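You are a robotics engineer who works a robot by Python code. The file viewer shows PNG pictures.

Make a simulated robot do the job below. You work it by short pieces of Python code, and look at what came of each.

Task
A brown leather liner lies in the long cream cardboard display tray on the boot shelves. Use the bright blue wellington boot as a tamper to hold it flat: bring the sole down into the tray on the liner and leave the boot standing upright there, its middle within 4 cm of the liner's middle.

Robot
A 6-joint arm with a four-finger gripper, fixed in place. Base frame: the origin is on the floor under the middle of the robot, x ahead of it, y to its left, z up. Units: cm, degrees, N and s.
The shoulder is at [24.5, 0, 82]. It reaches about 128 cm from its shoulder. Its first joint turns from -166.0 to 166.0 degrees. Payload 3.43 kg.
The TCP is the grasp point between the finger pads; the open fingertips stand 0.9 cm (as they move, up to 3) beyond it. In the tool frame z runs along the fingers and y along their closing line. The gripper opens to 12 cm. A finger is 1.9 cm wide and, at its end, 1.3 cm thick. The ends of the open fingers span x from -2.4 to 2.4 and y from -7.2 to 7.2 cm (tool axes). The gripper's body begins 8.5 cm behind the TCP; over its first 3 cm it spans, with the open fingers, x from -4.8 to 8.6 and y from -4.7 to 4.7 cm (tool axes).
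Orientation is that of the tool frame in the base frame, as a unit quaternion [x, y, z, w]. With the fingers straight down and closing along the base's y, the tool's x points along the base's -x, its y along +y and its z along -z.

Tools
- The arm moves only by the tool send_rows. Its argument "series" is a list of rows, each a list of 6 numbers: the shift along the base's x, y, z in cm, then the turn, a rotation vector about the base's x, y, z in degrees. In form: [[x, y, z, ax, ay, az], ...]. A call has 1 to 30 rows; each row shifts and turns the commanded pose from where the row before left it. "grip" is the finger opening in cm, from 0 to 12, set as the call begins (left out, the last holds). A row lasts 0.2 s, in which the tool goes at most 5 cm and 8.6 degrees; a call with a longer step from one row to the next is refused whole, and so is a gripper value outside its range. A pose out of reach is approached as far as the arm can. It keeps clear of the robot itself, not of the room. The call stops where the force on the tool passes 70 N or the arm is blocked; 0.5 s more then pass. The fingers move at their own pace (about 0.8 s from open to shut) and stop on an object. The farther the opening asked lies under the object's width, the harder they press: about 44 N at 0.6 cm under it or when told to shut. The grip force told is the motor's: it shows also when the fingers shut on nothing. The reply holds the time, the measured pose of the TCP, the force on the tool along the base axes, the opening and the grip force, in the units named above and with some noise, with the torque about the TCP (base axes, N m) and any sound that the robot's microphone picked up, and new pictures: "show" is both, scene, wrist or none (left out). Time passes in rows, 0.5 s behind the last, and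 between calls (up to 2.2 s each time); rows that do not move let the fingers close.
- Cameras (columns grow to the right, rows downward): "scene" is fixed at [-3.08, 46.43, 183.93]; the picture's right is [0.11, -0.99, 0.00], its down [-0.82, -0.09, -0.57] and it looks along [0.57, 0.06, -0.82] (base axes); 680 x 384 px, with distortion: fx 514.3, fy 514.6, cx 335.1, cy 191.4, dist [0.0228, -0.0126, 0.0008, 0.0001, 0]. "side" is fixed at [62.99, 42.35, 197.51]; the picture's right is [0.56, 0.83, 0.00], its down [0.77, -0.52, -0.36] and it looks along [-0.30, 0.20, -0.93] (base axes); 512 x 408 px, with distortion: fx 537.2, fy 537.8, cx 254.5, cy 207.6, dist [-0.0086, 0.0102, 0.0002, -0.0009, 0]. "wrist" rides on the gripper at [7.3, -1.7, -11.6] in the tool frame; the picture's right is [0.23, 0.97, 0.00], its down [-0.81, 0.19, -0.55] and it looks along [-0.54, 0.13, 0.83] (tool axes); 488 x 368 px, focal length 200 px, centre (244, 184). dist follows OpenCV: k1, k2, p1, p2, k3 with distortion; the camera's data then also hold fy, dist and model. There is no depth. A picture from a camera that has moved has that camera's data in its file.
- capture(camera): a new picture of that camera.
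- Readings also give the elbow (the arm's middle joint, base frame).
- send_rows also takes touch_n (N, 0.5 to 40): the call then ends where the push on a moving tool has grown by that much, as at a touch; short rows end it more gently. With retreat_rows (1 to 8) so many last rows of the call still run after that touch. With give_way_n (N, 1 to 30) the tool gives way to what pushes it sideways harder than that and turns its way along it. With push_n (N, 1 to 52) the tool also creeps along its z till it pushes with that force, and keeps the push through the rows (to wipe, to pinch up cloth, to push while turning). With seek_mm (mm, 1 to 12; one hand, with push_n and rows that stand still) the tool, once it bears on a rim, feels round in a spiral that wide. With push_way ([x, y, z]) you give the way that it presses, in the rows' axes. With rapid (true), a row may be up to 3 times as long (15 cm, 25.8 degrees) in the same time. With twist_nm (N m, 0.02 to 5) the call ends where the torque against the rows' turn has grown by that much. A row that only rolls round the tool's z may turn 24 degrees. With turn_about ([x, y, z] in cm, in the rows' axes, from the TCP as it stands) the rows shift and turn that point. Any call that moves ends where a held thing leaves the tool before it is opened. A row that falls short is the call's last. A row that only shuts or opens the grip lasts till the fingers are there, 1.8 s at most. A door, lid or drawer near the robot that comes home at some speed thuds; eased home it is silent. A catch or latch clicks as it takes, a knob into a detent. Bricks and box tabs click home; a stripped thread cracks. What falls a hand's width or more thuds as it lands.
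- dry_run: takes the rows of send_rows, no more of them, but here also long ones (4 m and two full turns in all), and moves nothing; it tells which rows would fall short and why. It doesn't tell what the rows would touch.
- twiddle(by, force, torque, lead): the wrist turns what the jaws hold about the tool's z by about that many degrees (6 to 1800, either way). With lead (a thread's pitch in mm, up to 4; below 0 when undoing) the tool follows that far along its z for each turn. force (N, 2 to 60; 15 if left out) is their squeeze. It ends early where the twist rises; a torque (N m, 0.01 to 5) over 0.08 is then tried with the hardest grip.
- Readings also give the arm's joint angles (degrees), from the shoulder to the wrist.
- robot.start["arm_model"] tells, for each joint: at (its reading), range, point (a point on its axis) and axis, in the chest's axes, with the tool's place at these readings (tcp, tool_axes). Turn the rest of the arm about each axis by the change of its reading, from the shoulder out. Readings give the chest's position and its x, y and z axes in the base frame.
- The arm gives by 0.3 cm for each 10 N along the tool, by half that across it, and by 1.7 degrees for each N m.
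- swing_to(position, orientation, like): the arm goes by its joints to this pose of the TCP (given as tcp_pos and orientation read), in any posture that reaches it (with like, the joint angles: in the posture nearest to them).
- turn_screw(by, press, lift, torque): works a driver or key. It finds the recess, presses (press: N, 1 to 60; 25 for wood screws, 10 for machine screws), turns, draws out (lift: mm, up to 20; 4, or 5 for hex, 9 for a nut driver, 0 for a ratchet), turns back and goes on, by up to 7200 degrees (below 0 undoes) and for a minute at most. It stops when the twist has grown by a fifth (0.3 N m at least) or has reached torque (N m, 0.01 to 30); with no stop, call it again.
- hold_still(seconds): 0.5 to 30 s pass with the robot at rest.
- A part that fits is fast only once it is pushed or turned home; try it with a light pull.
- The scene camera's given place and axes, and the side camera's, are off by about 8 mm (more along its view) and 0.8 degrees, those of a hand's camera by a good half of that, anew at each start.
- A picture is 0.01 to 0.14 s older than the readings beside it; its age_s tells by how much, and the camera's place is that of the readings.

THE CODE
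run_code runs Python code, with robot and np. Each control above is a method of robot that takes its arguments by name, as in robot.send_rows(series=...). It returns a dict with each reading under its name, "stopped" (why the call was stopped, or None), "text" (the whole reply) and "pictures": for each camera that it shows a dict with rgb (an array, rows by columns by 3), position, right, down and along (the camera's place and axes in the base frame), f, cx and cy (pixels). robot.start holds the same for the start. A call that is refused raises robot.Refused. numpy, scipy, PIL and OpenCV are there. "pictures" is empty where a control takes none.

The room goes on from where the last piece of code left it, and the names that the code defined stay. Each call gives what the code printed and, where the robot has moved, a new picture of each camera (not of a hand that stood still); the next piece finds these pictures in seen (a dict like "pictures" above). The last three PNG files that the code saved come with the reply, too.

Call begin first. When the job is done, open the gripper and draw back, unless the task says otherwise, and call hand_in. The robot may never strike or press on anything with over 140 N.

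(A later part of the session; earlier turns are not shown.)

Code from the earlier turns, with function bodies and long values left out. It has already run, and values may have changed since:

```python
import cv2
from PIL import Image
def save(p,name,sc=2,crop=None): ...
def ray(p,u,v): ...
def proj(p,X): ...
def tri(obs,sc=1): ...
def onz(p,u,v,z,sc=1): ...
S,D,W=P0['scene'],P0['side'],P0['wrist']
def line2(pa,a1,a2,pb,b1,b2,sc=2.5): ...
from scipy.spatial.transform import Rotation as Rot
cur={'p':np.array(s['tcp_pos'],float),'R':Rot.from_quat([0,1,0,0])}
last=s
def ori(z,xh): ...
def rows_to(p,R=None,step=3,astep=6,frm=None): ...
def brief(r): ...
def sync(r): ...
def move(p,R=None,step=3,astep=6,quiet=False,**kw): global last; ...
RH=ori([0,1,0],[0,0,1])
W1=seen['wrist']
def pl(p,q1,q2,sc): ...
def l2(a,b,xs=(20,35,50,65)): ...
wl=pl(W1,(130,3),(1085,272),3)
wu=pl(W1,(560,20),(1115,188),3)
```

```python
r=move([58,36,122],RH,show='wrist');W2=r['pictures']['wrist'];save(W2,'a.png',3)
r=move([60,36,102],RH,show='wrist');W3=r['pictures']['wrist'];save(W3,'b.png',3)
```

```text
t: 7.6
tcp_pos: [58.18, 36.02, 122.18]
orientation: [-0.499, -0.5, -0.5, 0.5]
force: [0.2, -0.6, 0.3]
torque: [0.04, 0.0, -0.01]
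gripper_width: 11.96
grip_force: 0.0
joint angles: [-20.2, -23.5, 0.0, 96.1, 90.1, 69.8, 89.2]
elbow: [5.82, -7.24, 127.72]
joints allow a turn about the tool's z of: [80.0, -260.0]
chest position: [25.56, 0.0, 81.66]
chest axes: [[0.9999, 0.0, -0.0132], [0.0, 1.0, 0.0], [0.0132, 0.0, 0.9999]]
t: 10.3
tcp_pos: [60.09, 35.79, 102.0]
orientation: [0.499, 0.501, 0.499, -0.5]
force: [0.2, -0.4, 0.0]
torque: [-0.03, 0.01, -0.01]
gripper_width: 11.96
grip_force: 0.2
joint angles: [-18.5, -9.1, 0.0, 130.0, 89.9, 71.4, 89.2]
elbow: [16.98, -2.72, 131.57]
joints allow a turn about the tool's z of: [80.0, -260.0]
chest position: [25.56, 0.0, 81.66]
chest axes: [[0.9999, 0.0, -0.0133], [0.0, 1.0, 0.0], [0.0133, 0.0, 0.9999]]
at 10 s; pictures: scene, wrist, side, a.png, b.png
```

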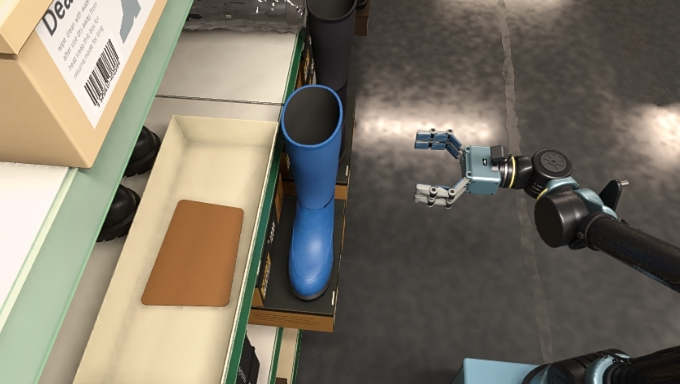

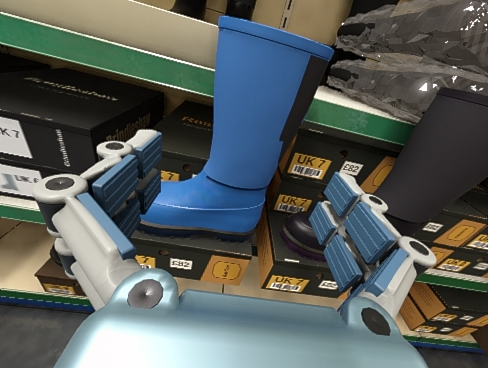

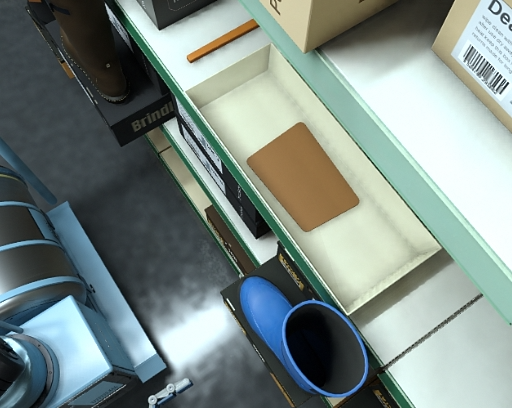

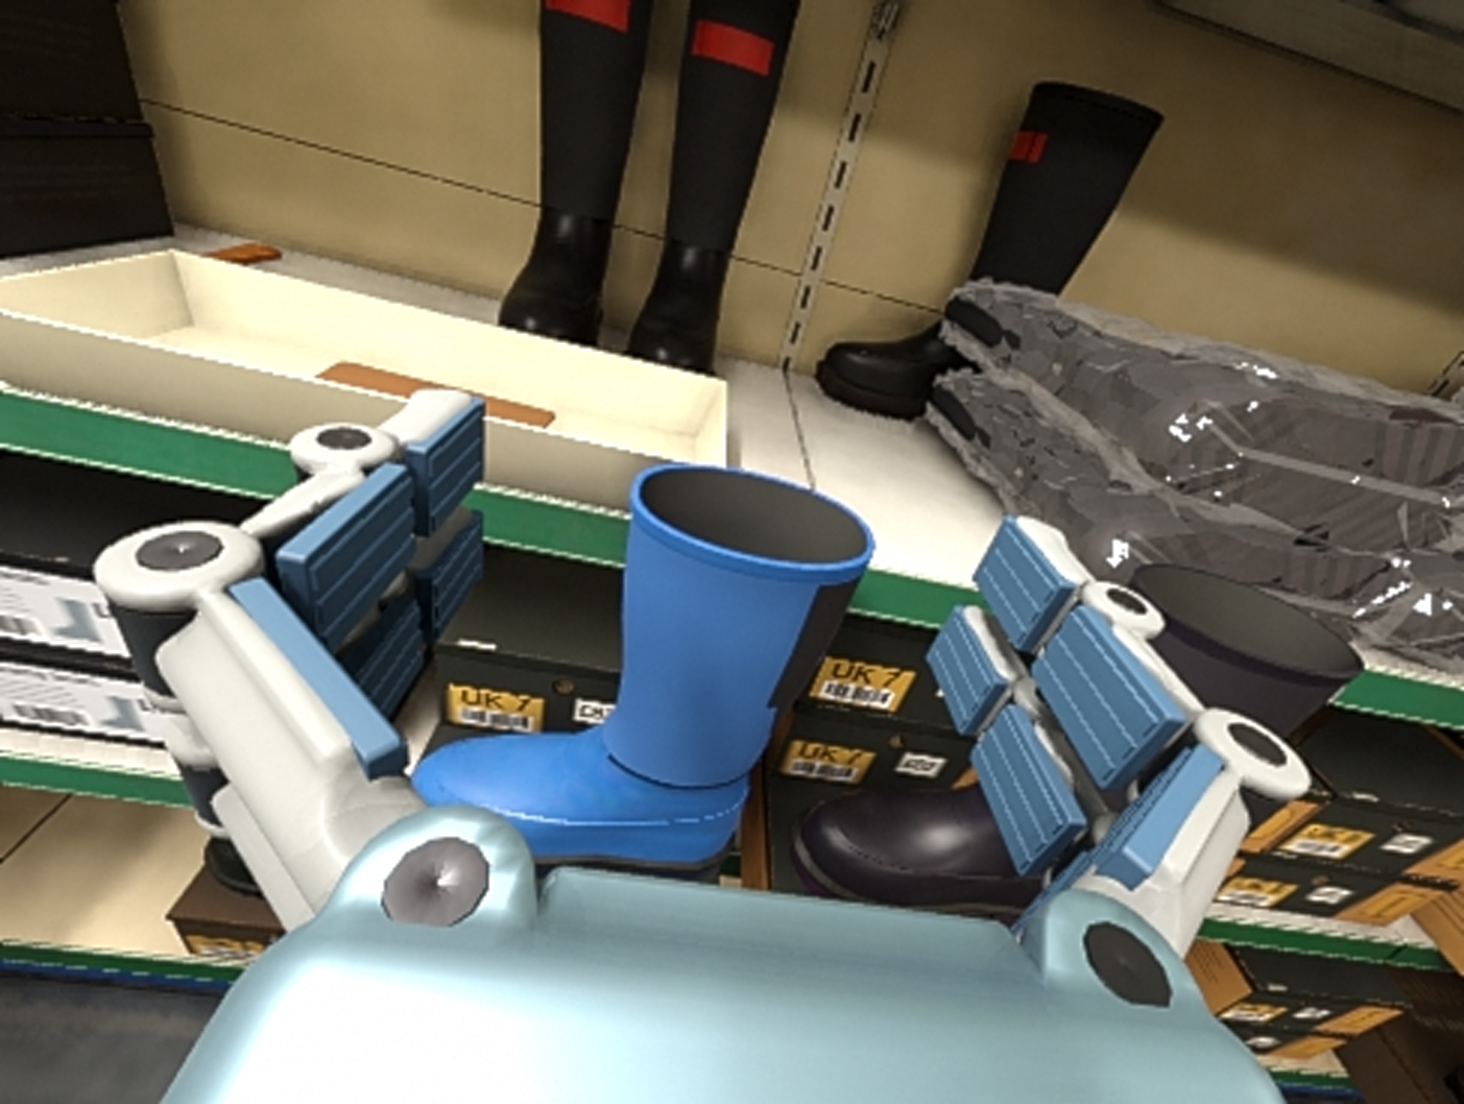

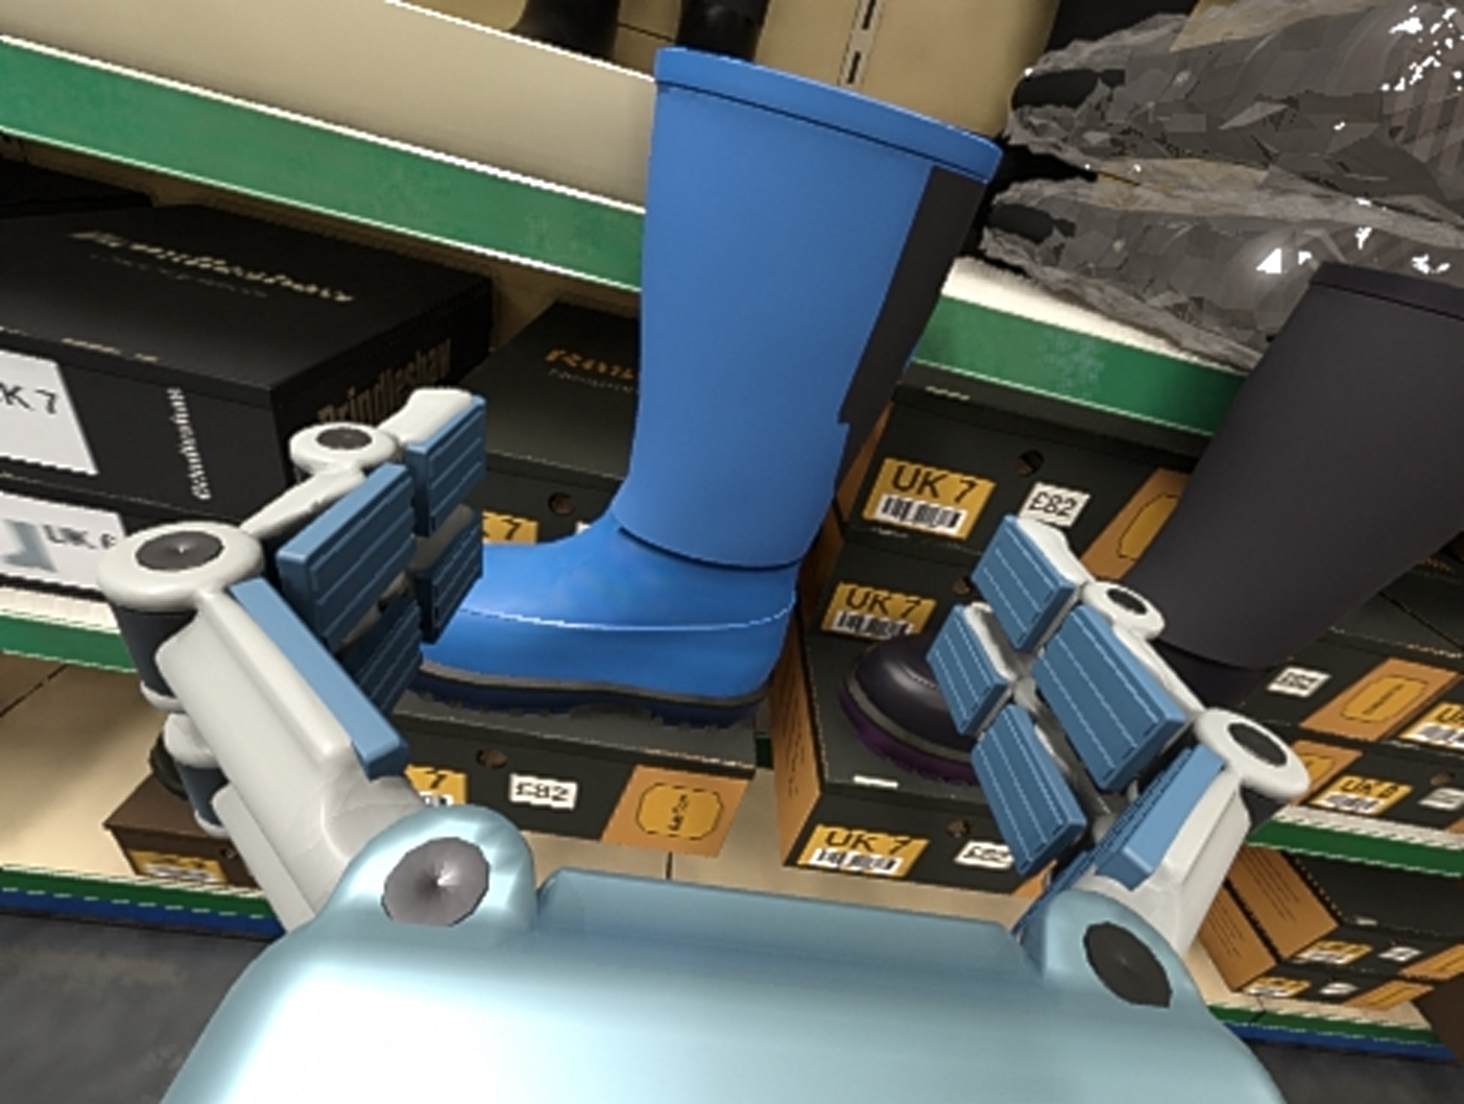

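```python
def ony(p,u,v,y,sc=1):
    o,r=ray(p,(u+.5)/sc-.5,(v+.5)/sc-.5);return (o+r*(y-o[1])/r[1]).round(1)
print('front',[tuple(ony(W3,u,v,57,3)[[0,2]]) for u,v in [(656,50),(652,120),(645,200),(641,300),(637,400),(630,470),(612,510),(560,540),(490,547)]])
print('back',[tuple(ony(W3,u,v,57,3)[[0,2]]) for u,v in [(1002,150),(975,225),(935,315),(893,400),(840,480),(800,565),(793,610),(770,680)]])
print('box corner',tri([(W3,754/3,770/3),(S,864/2.5,500/2.5)]))
print('hole',tri([(W3,560/3,503/3),(W2,565/3,686/3)]))
print('rim',tri([(W2,753/3,524/3),(W1,776/3,773/3)]))
print('t1',tri([(W2,727/3,381/3),(W1,750/3,586/3),(W,1157/2.5,494/2.5)]))
print('tray front top',l2(pl(W1,(425,655),(700,705),3),pl(W3,(390,2),(655,79),3)))
print('tray front top',l2(pl(W2,(0,313),(720,465),3),pl(W3,(390,2),(655,79),3)))
def rect(p,y,xr,zr,k=20):
    xs=np.arange(xr[0],xr[1],1/k);zs=np.arange(zr[1],zr[0],-1/k)
    X,Z=np.meshgrid(xs,zs);P=np.stack([X,np.full_like(X,y),Z],-1).reshape(-1,3)
    uv=proj(p,P).reshape(*X.shape,2).astype(np.float32)
    im=cv2.remap(p['rgb'],uv[...,0],uv[...,1],cv2.INTER_CUBIC)
    for x in range(int(np.ceil(xr[0]/5)*5),int(xr[1]),5):
        u=int((x-xr[0])*k);cv2.line(im,(u,0),(u,im.shape[0]),(255,255,0),1);cv2.putText(im,str(x),(u+2,14),0,.5,(255,0,0),1)
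    for z in range(int(np.ceil(zr[0]/5)*5),int(zr[1]),5):
        v=int((zr[1]-z)*k);cv2.line(im,(0,v),(im.shape[1],v),(255,255,0),1);cv2.putText(im,str(z),(2,v-2),0,.5,(255,0,0),1)
    return im
Image.fromarray(rect(W3,57,(35,80),(68,118))).save('a.png')
Image.fromarray(rect(W2,57,(35,80),(68,118))).save('b.png')
```

```text
front [(np.float64(54.2), np.float64(112.0)), (np.float64(54.5), np.float64(109.6)), (np.float64(54.6), np.float64(106.5)), (np.float64(55.1), np.float64(102.0)), (np.float64(55.6), np.float64(96.8)), (np.float64(55.9), np.float64(92.4)), (np.float64(55.1), np.float64(89.4)), (np.float64(52.1), np.float64(86.4)), (np.float64(47.7), np.float64(84.8))]
back [(np.float64(70.1), np.float64(112.2)), (np.float64(70.2), np.float64(109.1)), (np.float64(70.1), np.float64(104.8)), (np.float64(69.6), np.float64(100.1)), (np.float64(68.4), np.float64(94.7)), (np.float64(67.8), np.float64(88.1)), (np.float64(68.5), np.float64(84.3)), (np.float64(68.7), np.float64(77.3))]
box corner (array([68.9, 51.4, 74.7]), [0.96, 0.96])
hole (array([50.4, 66.3, 83.4]), [0.11, 0.11])
rim (array([ 62.1,  56.8, 111. ]), [0.03, 0.03])
t1 (array([ 60.4,  83.1, 111.5]), [0.28, 0.38, 0.6])
tray front top [array([ 20. ,  63.7, 111.3]), array([ 35. ,  63.3, 111.3]), array([ 50. ,  62.9, 111.4]), array([ 65. ,  62.5, 111.4])]
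tray front top [array([ 20. ,  63.4, 111.3]), array([ 35. ,  63.5, 111.3]), array([ 50. ,  63.5, 111.4]), array([ 65. ,  63.5, 111.5])]
at 10 s; pictures: a.png, b.png
```

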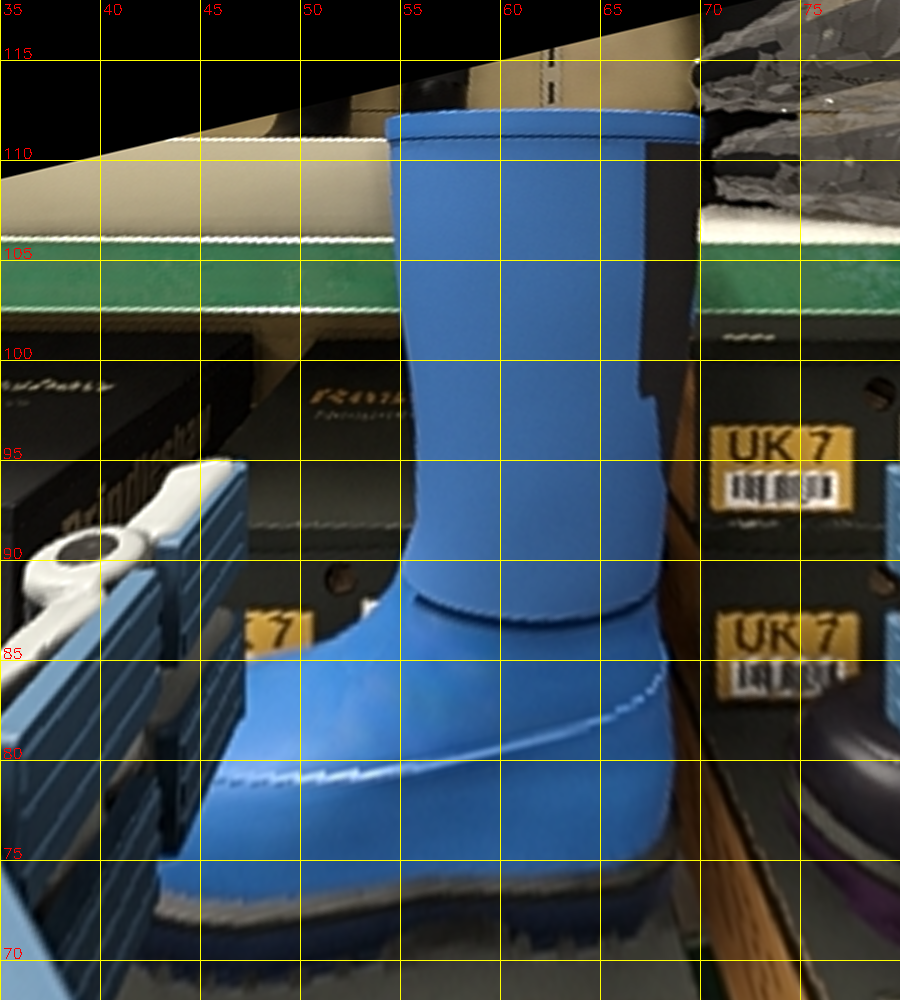

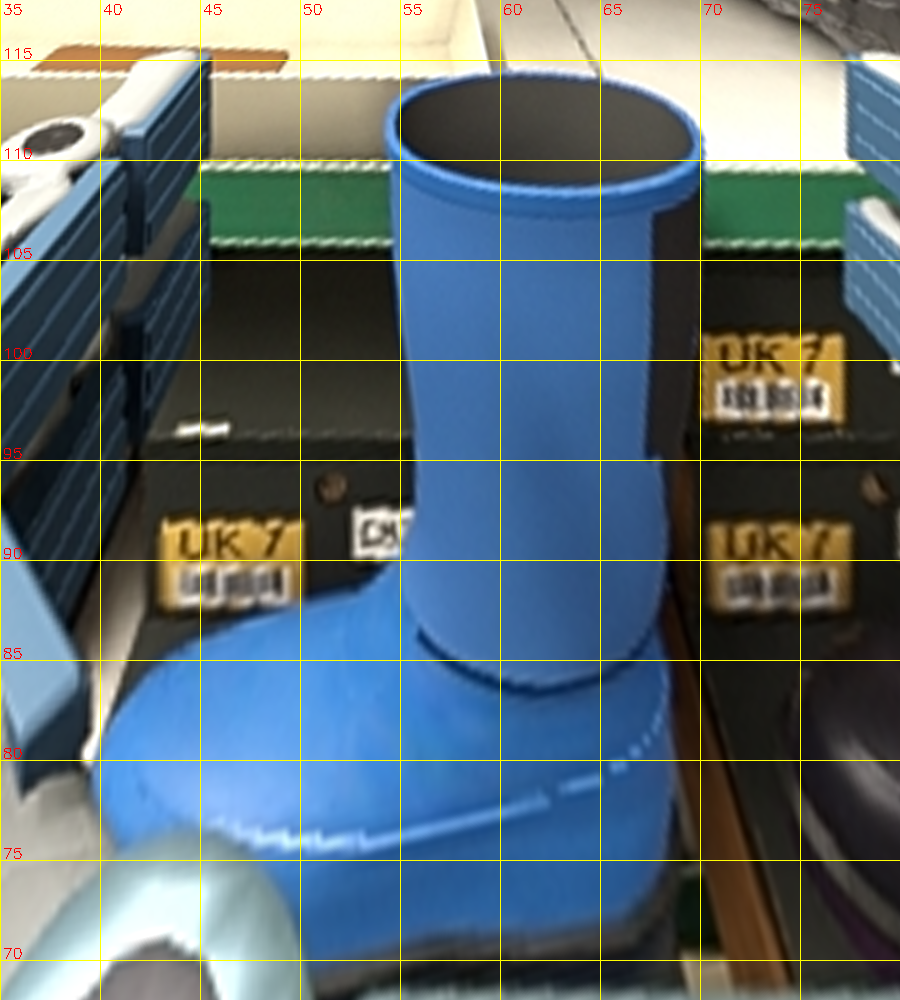

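```python
print('brindle box',onz(D,280,318,75,2.5),onz(D,420,235,75,2.5),'dark stack',onz(D,400,72,106,2.5),'stick',onz(D,475,150,107,2.5))
def RY(a,pitch=0):
    a=np.radians(a);q=np.radians(pitch);return ori([np.cos(a)*np.cos(q),np.sin(a)*np.cos(q),-np.sin(q)],[0,0,1])
def chain(wps,step=10,astep=15):
    f=dict(cur);rows=[]
    for p,R in wps:
        rows+=rows_to(p,R,step,astep,frm=f);f={'p':np.array(p,float),'R':R}
    return rows
R20=RY(20)
print(robot.dry_run(series=chain([([50,42,100],RY(55)),([46,51,95],R20),([62,57,95],R20),([62,48,97],R20),([50,48,133],R20),([42,73,133],R20),([42,73,126],R20),([31,69,126],R20),([35,45,130],R20)],step=14))['text'])
r=move([49,42,100],RY(60),show='wrist');W4=r['pictures']['wrist'];save(W4,'a.png',3)
```

```text
brindle box [-15.5  50.9  75. ] [-16.   68.1  75. ] dark stack [-10.7  68.4 106. ] stick [  0.2  69.2 107. ]
every row is in reach
t: 12.8
tcp_pos: [48.96, 41.65, 100.18]
orientation: [0.614, 0.356, 0.61, -0.352]
force: [-0.2, 0.1, -0.3]
torque: [0.03, 0.0, -0.02]
gripper_width: 11.96
grip_force: 0.1
joint angles: [-61.8, -27.2, 0.0, 125.1, 91.7, -1.6, 87.5]
elbow: [13.84, -20.26, 126.43]
joints allow a turn about the tool's z of: [150.0, -360.0]
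chest position: [25.56, 0.0, 81.66]
chest axes: [[0.9999, 0.0, -0.0132], [0.0, 1.0, 0.0], [0.0132, 0.0, 0.9999]]
at 13 s; pictures: scene, wrist, side, a.png
```

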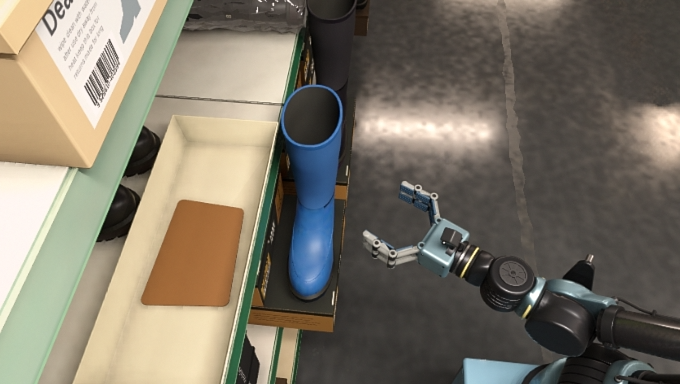

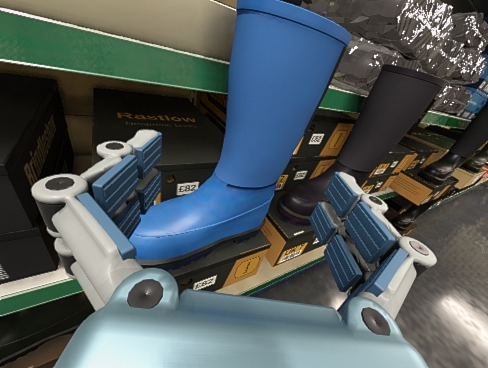

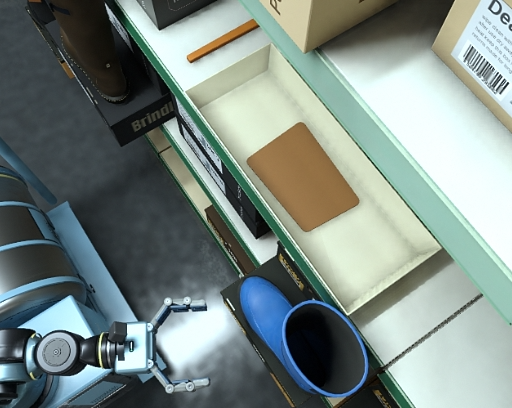

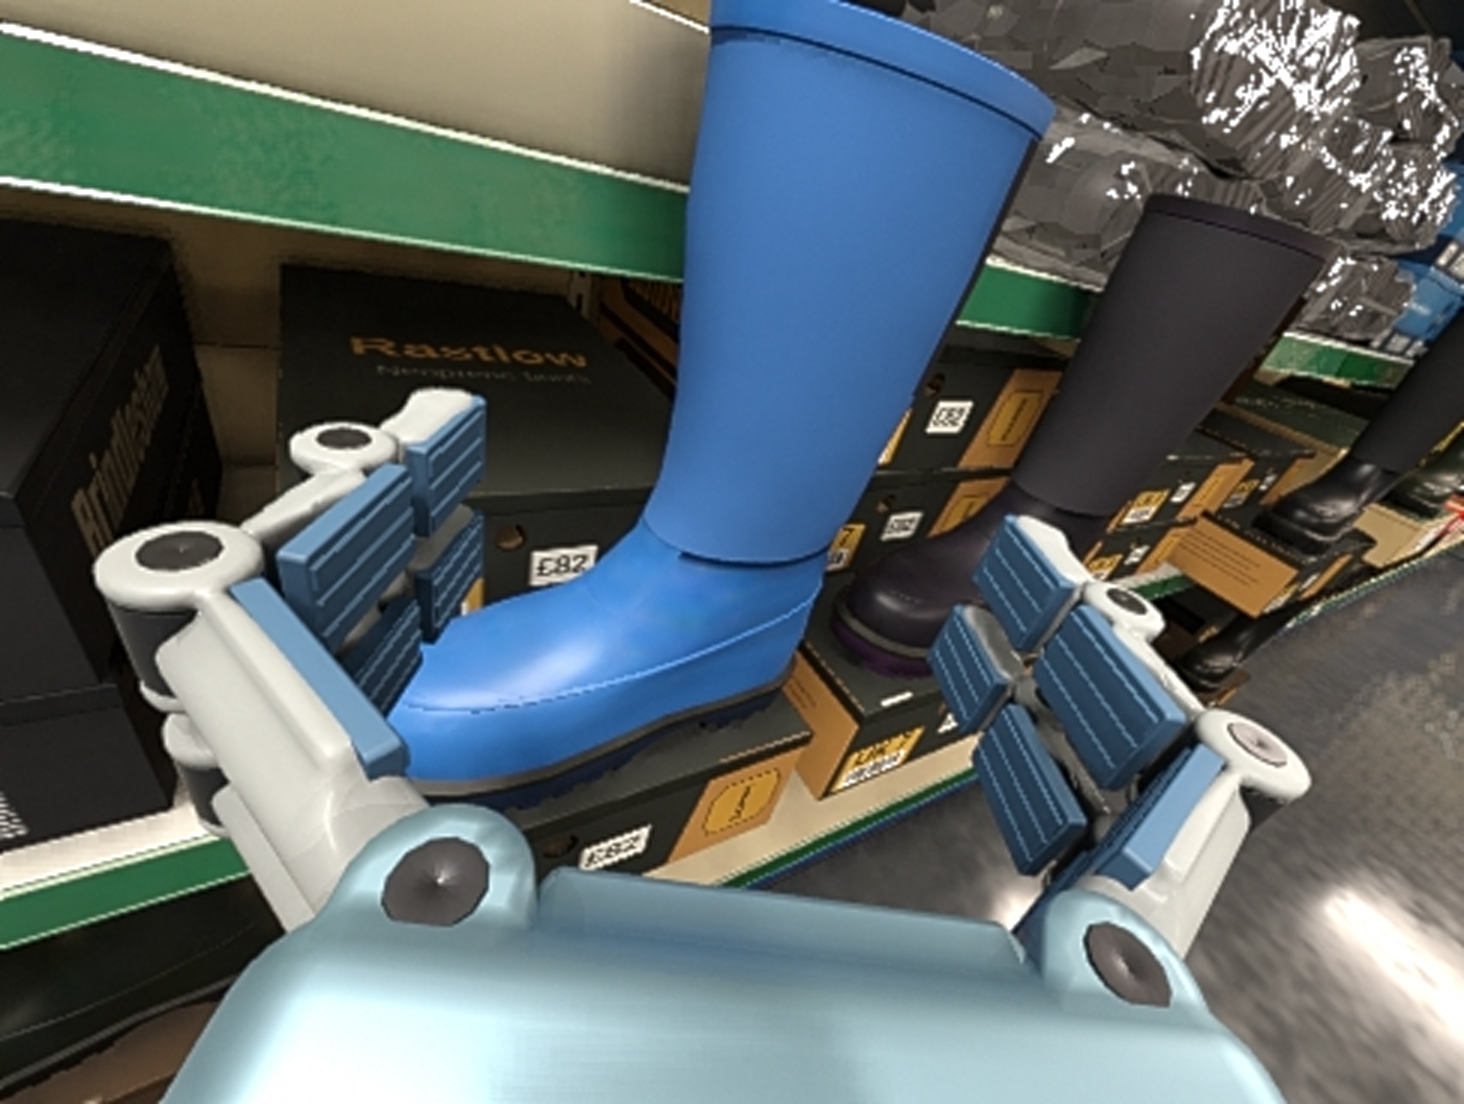

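```python
R25=RY(25)
r=move([46,47,98],R25,step=2,astep=4,show='wrist');W5=r['pictures']['wrist'];save(W5,'a.png',3)
```

```text
t: 15.2
tcp_pos: [45.95, 46.96, 98.17]
orientation: [0.691, 0.155, 0.69, -0.153]
force: [0.6, 0.1, 0.1]
torque: [-0.01, -0.03, 0.06]
gripper_width: 11.96
grip_force: 0.1
joint angles: [-93.0, -2.8, 0.0, 138.8, 89.3, -67.9, 89.9]
elbow: [24.73, -2.32, 131.85]
joints allow a turn about the tool's z of: [80.0, -260.0]
chest position: [25.56, 0.0, 81.66]
chest axes: [[0.9999, 0.0, -0.0132], [0.0, 1.0, 0.0], [0.0132, 0.0, 0.9999]]
at 15 s; pictures: scene, wrist, side, a.png
```

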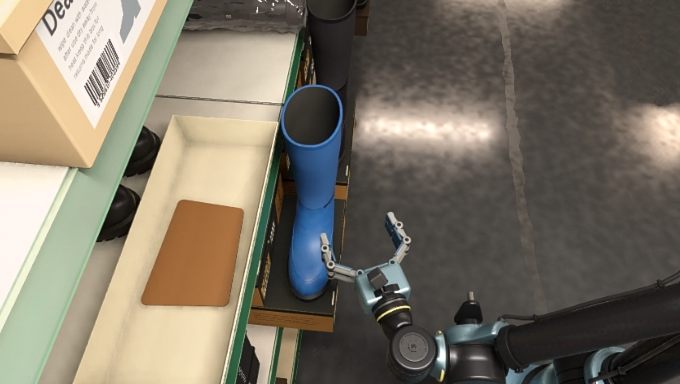

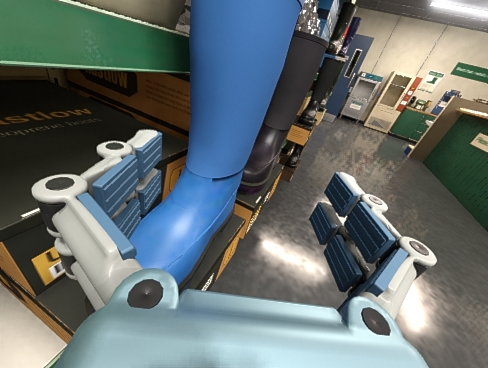

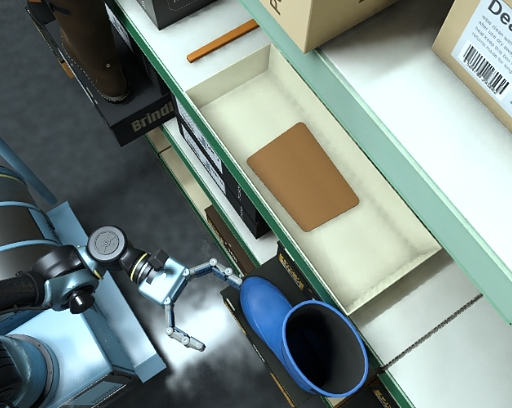

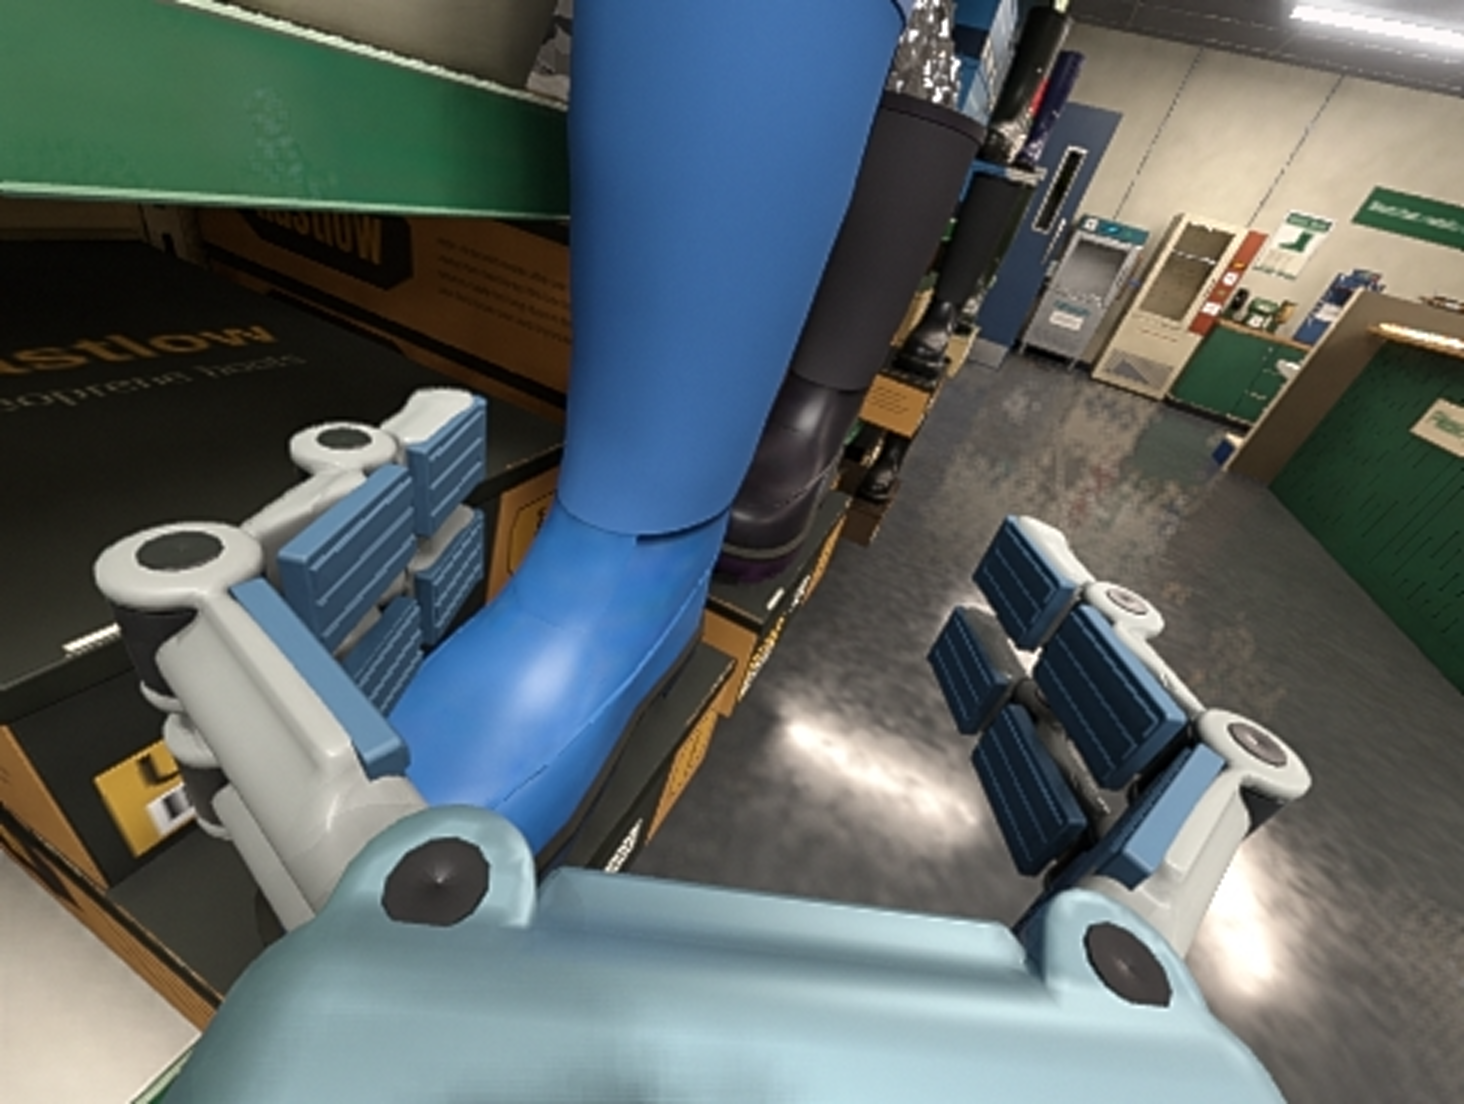

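```python
from scipy.optimize import least_squares
cams=dict(S=(S,2.5),D=(D,2.5),W0=(W,2.5),W1=(W1,3),W2=(W2,3),W3=(W3,3),W4=(W4,3),W5=(W5,3))
F=dict(
h1=dict(W2=(565,686),W3=(560,503),W4=(511,538)),
h2=dict(W3=(1030,462),W4=(933,385)),
tag=dict(W3=(1056,506),W4=(949,413)),
bc=dict(W3=(754,765),W4=(811,730),W5=(736,660),S=(864,500)),
tick=dict(W3=(875,780),W4=(896,698),W5=(775,598),S=(867,425)),
tick2=dict(W2=(476,645),W5=(95,638),W0=(960,199),W1=(547,804)),
notch=dict(W4=(680,554),W5=(637,541),S=(810,517),W3=(619,528),W2=(610,755)),
t1=dict(W2=(727,381),W1=(750,586),W0=(1157,494),S=(432,288),D=(1105,620)),
t3=dict(W2=(173,250),D=(678,108)),
t2=dict(S=(697,304),D=(870,787)),
h3=dict(W3=(490,758),W4=(561,850)),
tag3=dict(W3=(543,792),W4=(615,848)),
tick3=dict(S=(832,742),D=(574,762),W0=(795,153)),
bc2=dict(S=(834,790),D=(553,728),W0=(803,120)),
l1=dict(S=(450,497),D=(903,508),W1=(612,617),W2=(556,413),W0=(1208,304)),
l2=dict(S=(611,520),D=(765,583)),l3=dict(S=(572,768),D=(614,402)),l4=dict(S=(349,765),D=(755,302),W2=(338,362)),
rim=dict(S=(780,290),D=(812,870),W1=(776,773),W2=(753,524)),
)
def corr(p,d):
    M=np.array([p['right'],p['down'],p['along']]).T
    q=dict(p);q['position']=np.array(p['position'])+M@d[:3]
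    M2=M@Rot.from_rotvec(np.radians(d[3:6])).as_matrix()
    q['right'],q['down'],q['along']=M2.T
    return q
names=list(F)
X0=np.array([tri([(cams[c][0],(u+.5)/cams[c][1]-.5,(v+.5)/cams[c][1]-.5) for c,(u,v) in F[n].items()])[0] for n in names])
def getc(x,c): return corr(cams[c][0],x[{'S':0,'D':6}.get(c,12):][:6])
def res(x):
    out=list(x[:18]/np.r_[[.6,.6,.9,.6,.6,.6]*2,[.3,.3,.4,.35,.35,.35]])
    cc={c:getc(x,c) for c in cams}
    for i,n in enumerate(names):
        for c,(u,v) in F[n].items():
            sc=cams[c][1];out+=list((proj(cc[c],x[18+3*i:21+3*i])[0]-[(u+.5)/sc-.5,(v+.5)/sc-.5])/0.8)
    return np.array(out)
sol=least_squares(res,np.r_[np.zeros(18),X0.ravel()],loss='soft_l1')
xc=sol.x;print(xc[:18].reshape(3,6).round(2),np.sqrt(np.mean(sol.fun**2)))
for i,n in enumerate(names): print(n,xc[18+3*i:21+3*i].round(1))
cS=lambda p:corr(p,xc[0:6]);cD=lambda p:corr(p,xc[6:12]);cW=lambda p:corr(p,xc[12:18])
# check with the finger pads
p5=np.array(last['tcp_pos']);R5=Rot.from_quat(last['orientation'])
for q in ([2.4,-6,.9],[2.4,6,.9],[-2.4,-6,.9],[-2.4,6,.9]): print(proj(W5,p5+R5.apply(q))*3+1,proj(cW(W5),p5+R5.apply(q))*3+1)
```

```text
[[-0.02  0.18  0.42 -0.59  0.34  0.97]
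 [-0.04  0.18 -0.54 -0.18  0.46 -0.21]
 [-0.08 -0.34 -0.18  0.39  0.19  0.01]] 0.5982264518164507
h1 [50.3 66.3 84.2]
h2 [84.8 66.3 96. ]
tag [88.6 66.3 93.2]
bc [67.7 51.  75.6]
tick [76.9 51.3 75.6]
tick2 [41.4 67.9 86.5]
notch [55.9 54.8 90.1]
t1 [ 59.9  83.2 112. ]
t3 [ 10.1  83.  112.2]
t2 [ 59.9  63.2 112.1]
h3 [49.9 50.6 72.5]
tag3 [53.7 50.7 69.7]
tick3 [41.5 51.4 76.1]
bc2 [37.8 51.3 74.6]
l1 [ 44.8  79.1 106.8]
l2 [ 44.   67.3 106.8]
l3 [ 25.8  66.4 106.3]
l4 [ 24.8  80.3 106.4]
rim [ 62.   57.2 111.7]
[[486.18922154 369.20305871]] [[491.3836578  391.86271922]]
[[1011.41522907  486.55865505]] [[1008.55028923  505.67304296]]
[[484.76470356 555.11411534]] [[488.30866637 572.43822892]]
[[928.67047512 637.29660911]] [[927.34949102 652.424851  ]]
at 15 s; pictures: none, as the robot has not moved
```

```python
Sc,Dc=cS(S),cD(D);Wc=[cW(w) for w in (W,W1,W2,W3,W4,W5)]
wl=pl(Wc[1],(130,3),(1085,272),3)
print('upper lip low',l2(wl,pl(Sc,(487,0),(95,960),2.5)),l2(wl,pl(Dc,(600,0),(1280,815),2.5)))
print('tray front top',l2(pl(Wc[2],(0,313),(720,465),3),pl(Wc[3],(390,2),(655,79),3)))
print('mid lip low',l2(pl(Wc[3],(0,131),(640,290),3),pl(Wc[2],(0,447),(620,562),3)))
print('mid lip low',l2(pl(Wc[4],(0,182),(680,281),3),pl(Wc[1],(0,665),(680,767),3)))
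sil={2:[[(632,500),(624,600),(620,680),(610,725)],[(860,582),(822,660),(785,715),(755,765)]],
3:[[(656,50),(652,120),(645,200),(641,300),(637,400),(630,470),(612,510)],[(1002,150),(975,225),(935,315),(893,400),(840,480),(800,565)]],
4:[[(710,40),(692,170),(682,320),(670,430),(647,510)],[(1045,135),(985,265),(925,375),(875,470),(830,545)]],
5:[[(573,10),(569,150),(571,300),(567,420),(560,490)],[(903,20),(855,190),(808,310),(770,410),(730,505)]]}
def bluemask(p):
    h=cv2.cvtColor(p['rgb'],cv2.COLOR_RGB2HSV);return ((h[...,0]>100)&(h[...,0]<115)&(h[...,1]>120)&(h[...,2]>80))
def sect(z,i,pts):
    # rays through the silhouette, returns function of ellipse
    return [ray(Wc[i],(u+.5)/3-.5,(v+.5)/3-.5) for u,v in pts]
rays=[ray(Wc[i],(u+.5)/3-.5,(v+.5)/3-.5) for i in sil for side in sil[i] for u,v in side]
rays+=[ray(Sc,u/2.5,v/2.5) for u,v in [(705,300),(858,290),(722,400),(848,400),(738,460),(840,460),(745,500),(836,495)]]
zs=np.array([88,93,98,104,113.])
def shp(x,z): return [np.interp(z,zs,x[k*5:k*5+5]) for k in range(3)]
def rs(x):
    out=[];c,s_=np.cos(x[16]),np.sin(x[16])
    for o,r in rays:
        t=np.linspace(10,140,1500);P=o+t[:,None]*r;cx,a,b=shp(x,P[:,2])
        u=(P[:,0]-cx)*c+(P[:,1]-x[15])*s_;v=-(P[:,0]-cx)*s_+(P[:,1]-x[15])*c
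        out.append((np.sqrt((u/a)**2+(v/b)**2).min()-1)*5)
    for k in range(3): out+=list(np.diff(x[k*5:k*5+5],2)*.15)
    return np.array(out)
so=least_squares(rs,np.r_[[62]*5,[6.5]*5,[4.7]*5,57,0],loss='soft_l1',f_scale=.2);xs_=so.x
print(xs_[:15].reshape(3,5).round(2),xs_[15],np.degrees(xs_[16]),np.abs(so.fun).mean())
for q in [(770,752),(735,735),(723,660),(833,660),(810,738)]: print(onz(Sc,*q,78.5,2.5))
print(onz(Dc,615,688,79,2.5))
```

```text
upper lip low [array([ 20. ,  63.9, 153.2]), array([ 35. ,  63.9, 153.2]), array([ 50. ,  63.8, 153.2]), array([ 65. ,  63.7, 153.2])] [array([ 20. ,  63.9, 153.2]), array([ 35. ,  63.9, 153.2]), array([ 50. ,  63.9, 153.2]), array([ 65. ,  63.9, 153.2])]
tray front top [array([ 20. ,  63.6, 111.8]), array([ 35. ,  63.6, 111.9]), array([ 50. ,  63.7, 112. ]), array([ 65. ,  63.7, 112.1])]
mid lip low [array([ 20. ,  64.1, 101.6]), array([ 35. ,  64.2, 101.6]), array([ 50. ,  64.3, 101.7]), array([ 65. ,  64.5, 101.7])]
mid lip low [array([ 20. ,  64.3, 101.4]), array([ 35. ,  64.2, 101.5]), array([ 50. ,  64. , 101.6]), array([ 65. ,  63.9, 101.7])]
[[61.18 61.92 62.13 62.27 62.04]
 [ 6.32  6.11  6.52  7.4   7.86]
 [ 4.05  4.6   4.95  5.56  5.64]] 57.10302499642709 -0.9794929200633933 0.07776749517001538
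[39.1 56.8 78.5]
[40.4 60.  78.5]
[47.4 62.1 78.5]
[48.3 52.2 78.5]
[40.7 53.5 78.5]
[38.5 57.8 79. ]
at 15 s; pictures: none, as the robot has not moved
```

```python
R15=RY(15);zt=R15.apply([0,0,1]);C=np.array([62.0,57.1,95])
r=move(C-10*zt,R15,step=1.5,astep=3,show='wrist');W6=r['pictures']['wrist'];
def draw(p,pts,sc=3,col=(255,0,0),im=None):
    if im is None: im=cv2.resize(p['rgb'],None,fx=sc,fy=sc,interpolation=cv2.INTER_CUBIC)
    for u,v in (proj(p,pts)+.5)*sc-.5: cv2.circle(im,(int(round(u)),int(round(v))),2,col,-1)
    return im
def ring(z,n=60):
    cx,a,b=shp(xs_,z);t=np.linspace(0,2*np.pi,n);return np.c_[cx+a*np.cos(t),57.1+b*np.sin(t),np.full(n,z)]
Image.fromarray(draw(cW(W6),np.vstack([ring(z) for z in (90,95,100)]))).save('a.png')
```

```text
t: 17.6
tcp_pos: [52.15, 54.43, 95.09]
orientation: [0.702, 0.091, 0.701, -0.09]
force: [-0.4, -0.2, -1.2]
torque: [0.02, 0.02, -0.01]
gripper_width: 11.96
grip_force: 0.1
joint angles: [-86.5, 13.1, 0.0, 142.3, 89.3, -71.6, 90.0]
elbow: [25.09, 11.28, 130.48]
joints allow a turn about the tool's z of: [80.0, -260.0]
chest position: [25.56, 0.01, 81.66]
chest axes: [[0.9999, 0.0, -0.0132], [0.0, 1.0, -0.0001], [0.0132, 0.0001, 0.9999]]
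at 18 s; pictures: scene, wrist, side, a.png
```

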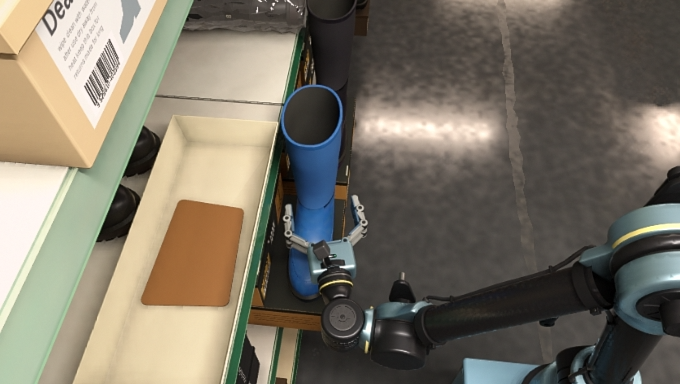

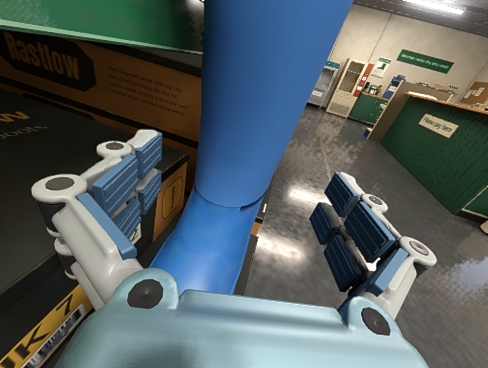

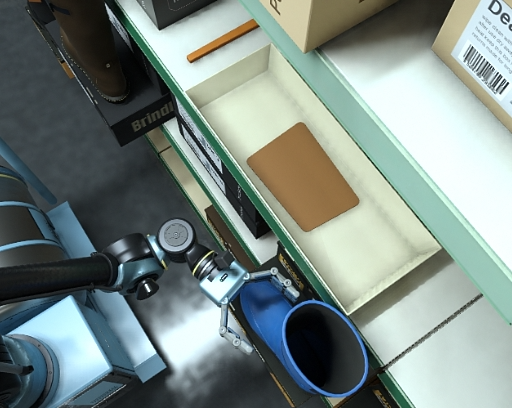

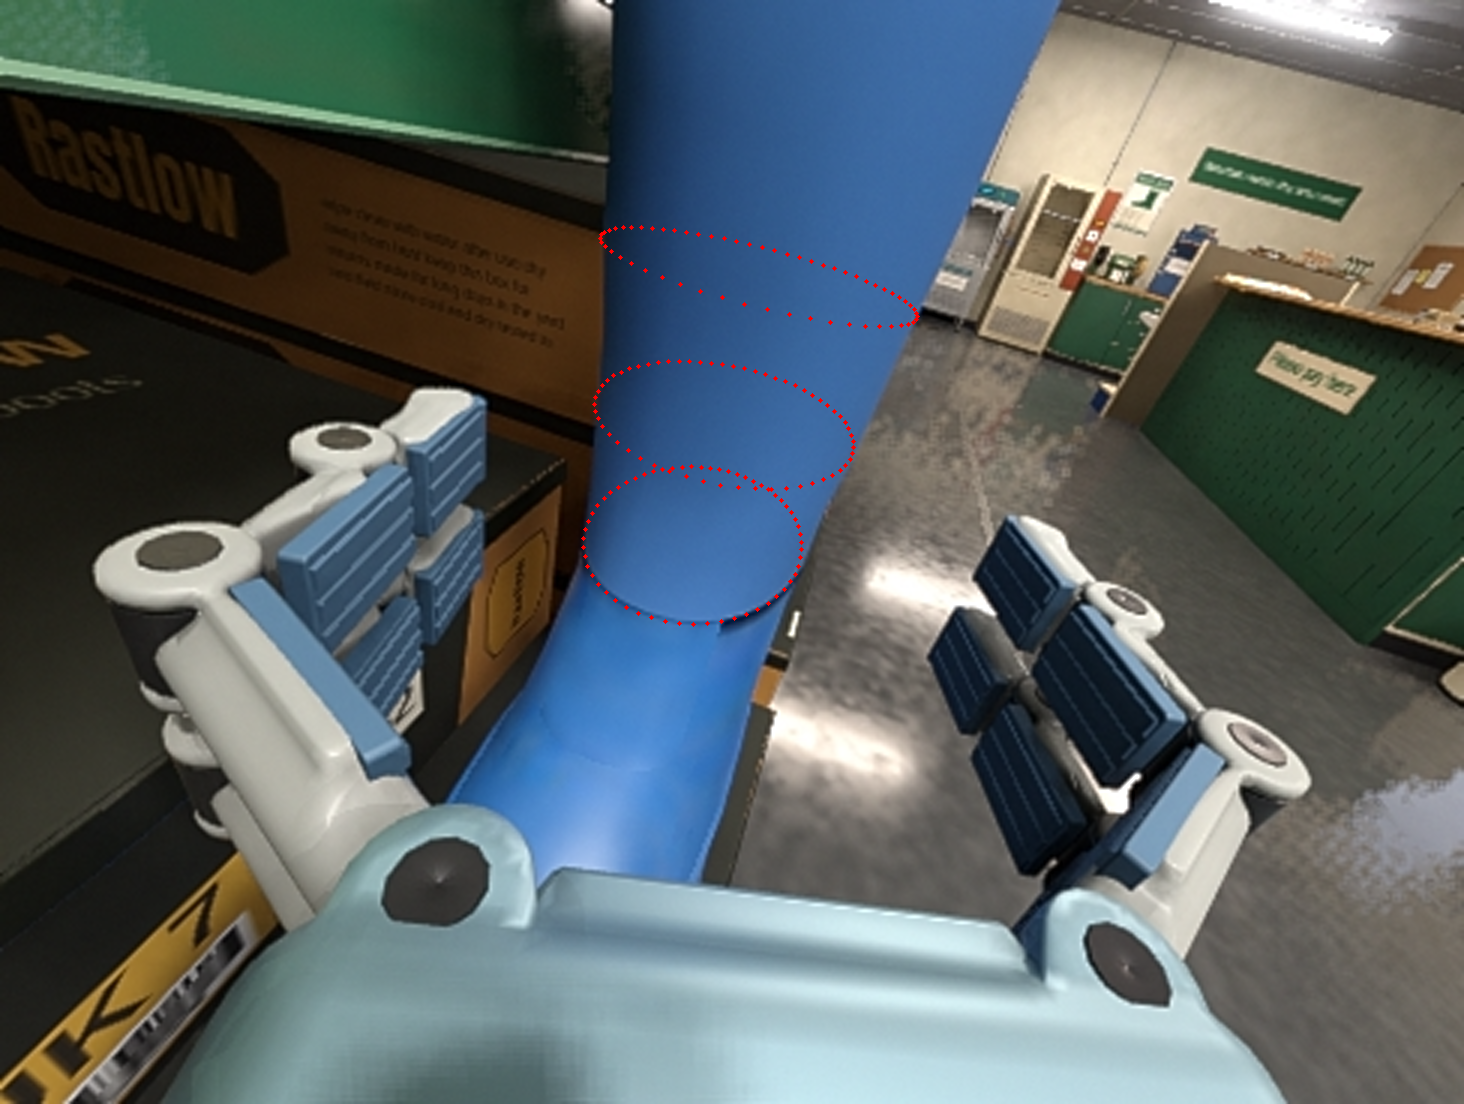

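```python
r=move(C+0.5*zt,R15,step=0.7,touch_n=4)
```

```text
t: 22.2
tcp_pos: [62.43, 56.99, 95.04]
orientation: [0.702, 0.092, 0.7, -0.091]
force: [0.3, -0.8, -0.4]
torque: [0.0, -0.03, -0.02]
gripper_width: 11.96
grip_force: 0.1
joint angles: [-75.4, 16.8, 0.0, 140.4, 89.3, -60.5, 90.1]
elbow: [28.26, 13.97, 129.57]
joints allow a turn about the tool's z of: [80.0, -260.0]
chest position: [25.57, 0.01, 81.65]
chest axes: [[0.9999, 0.0, -0.0133], [0.0, 1.0, -0.0001], [0.0133, 0.0001, 0.9999]]
at 22 s; pictures: scene, wrist, side
```

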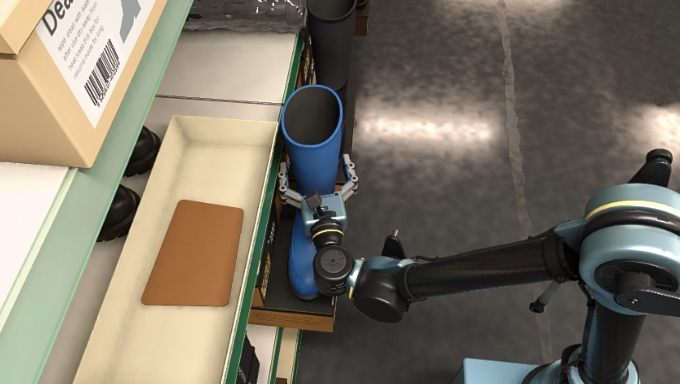

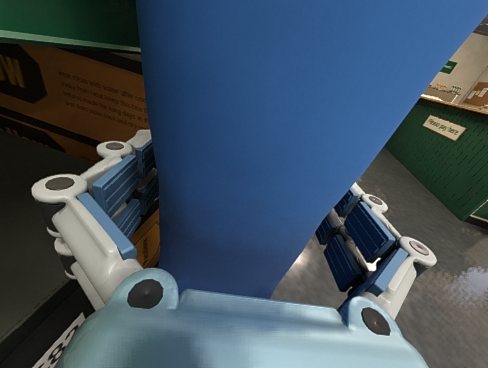

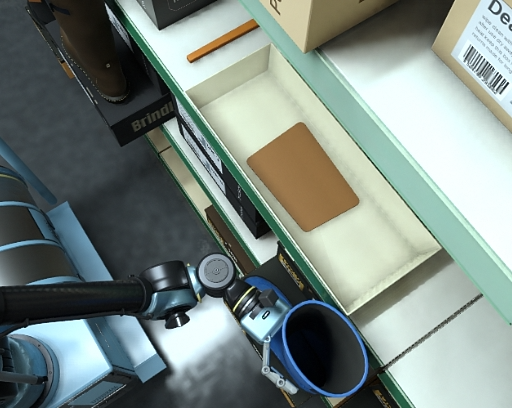

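```python
Z=[[0]*6]
for g in (10.6,9.8,8.0):
    r=robot.send_rows(series=Z*3,grip=g);brief(r)
last=r
```

```text
{'t': 23.2, 'stopped': None, 'tcp_pos': [62.43, 56.97, 95.06], 'orientation': [0.702, 0.092, 0.7, -0.092], 'force': [0.3, -0.2, -0.2], 'torque': [-0.01, 0.02, 0.03], 'gripper_width': 10.59, 'grip_force': 0.0, 'joint angles': [-75.4, 16.7, 0.0, 140.3, 89.3, -60.5, 90.1], 'elbow': [28.26, 13.97, 129.57]}
{'t': 24.2, 'stopped': None, 'tcp_pos': [62.49, 57.29, 95.15], 'orientation': [0.702, 0.093, 0.7, -0.091], 'force': [-2.2, 2.1, -0.2], 'torque': [-0.05, -0.07, 0.0], 'gripper_width': 9.92, 'grip_force': 5.6, 'joint angles': [-75.4, 16.8, 0.0, 140.3, 89.3, -60.6, 90.0], 'elbow': [28.26, 13.97, 129.57]}
{'t': 25.2, 'stopped': None, 'tcp_pos': [62.46, 57.25, 95.14], 'orientation': [0.702, 0.091, 0.701, -0.088], 'force': [-1.1, 2.0, -0.4], 'torque': [0.05, -0.26, 0.08], 'gripper_width': 9.92, 'grip_force': 40.2, 'joint angles': [-75.5, 16.8, 0.0, 140.3, 89.3, -61.0, 89.9], 'elbow': [28.07, 14.13, 129.62]}
at 25 s; pictures: scene, wrist, side
```

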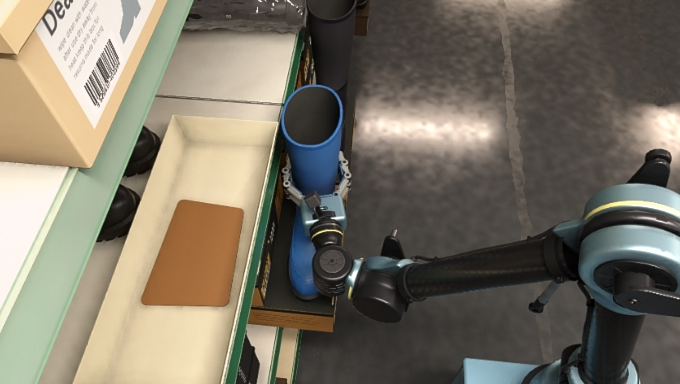

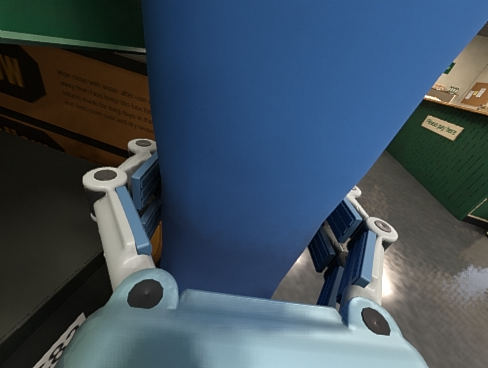

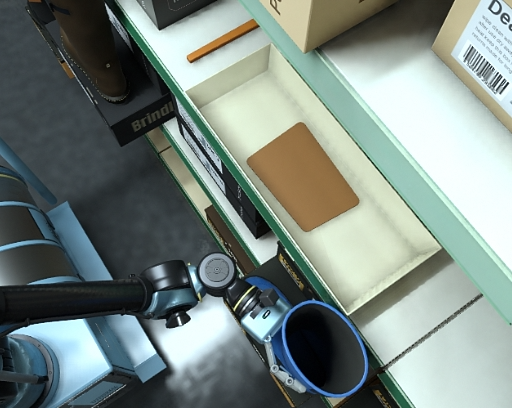

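```python
G0=dict(seen);Pg=cur['p'].copy()
r=move(Pg+[0,-0.3,2.0],R15,step=0.4,quiet=True)
r=robot.hold_still(seconds=1.5);brief(r)
```

```text
{'t': 28.2, 'stopped': None, 'tcp_pos': [62.4, 56.64, 97.06], 'orientation': [0.701, 0.091, 0.701, -0.091], 'force': [0.7, 0.6, -9.7], 'torque': [0.03, -0.55, -0.02], 'gripper_width': 9.92, 'grip_force': 40.1, 'joint angles': [-75.5, 14.4, 0.0, 137.5, 89.2, -60.7, 90.1], 'elbow': [27.35, 12.08, 130.08]}
at 28 s; pictures: scene, wrist, side
```

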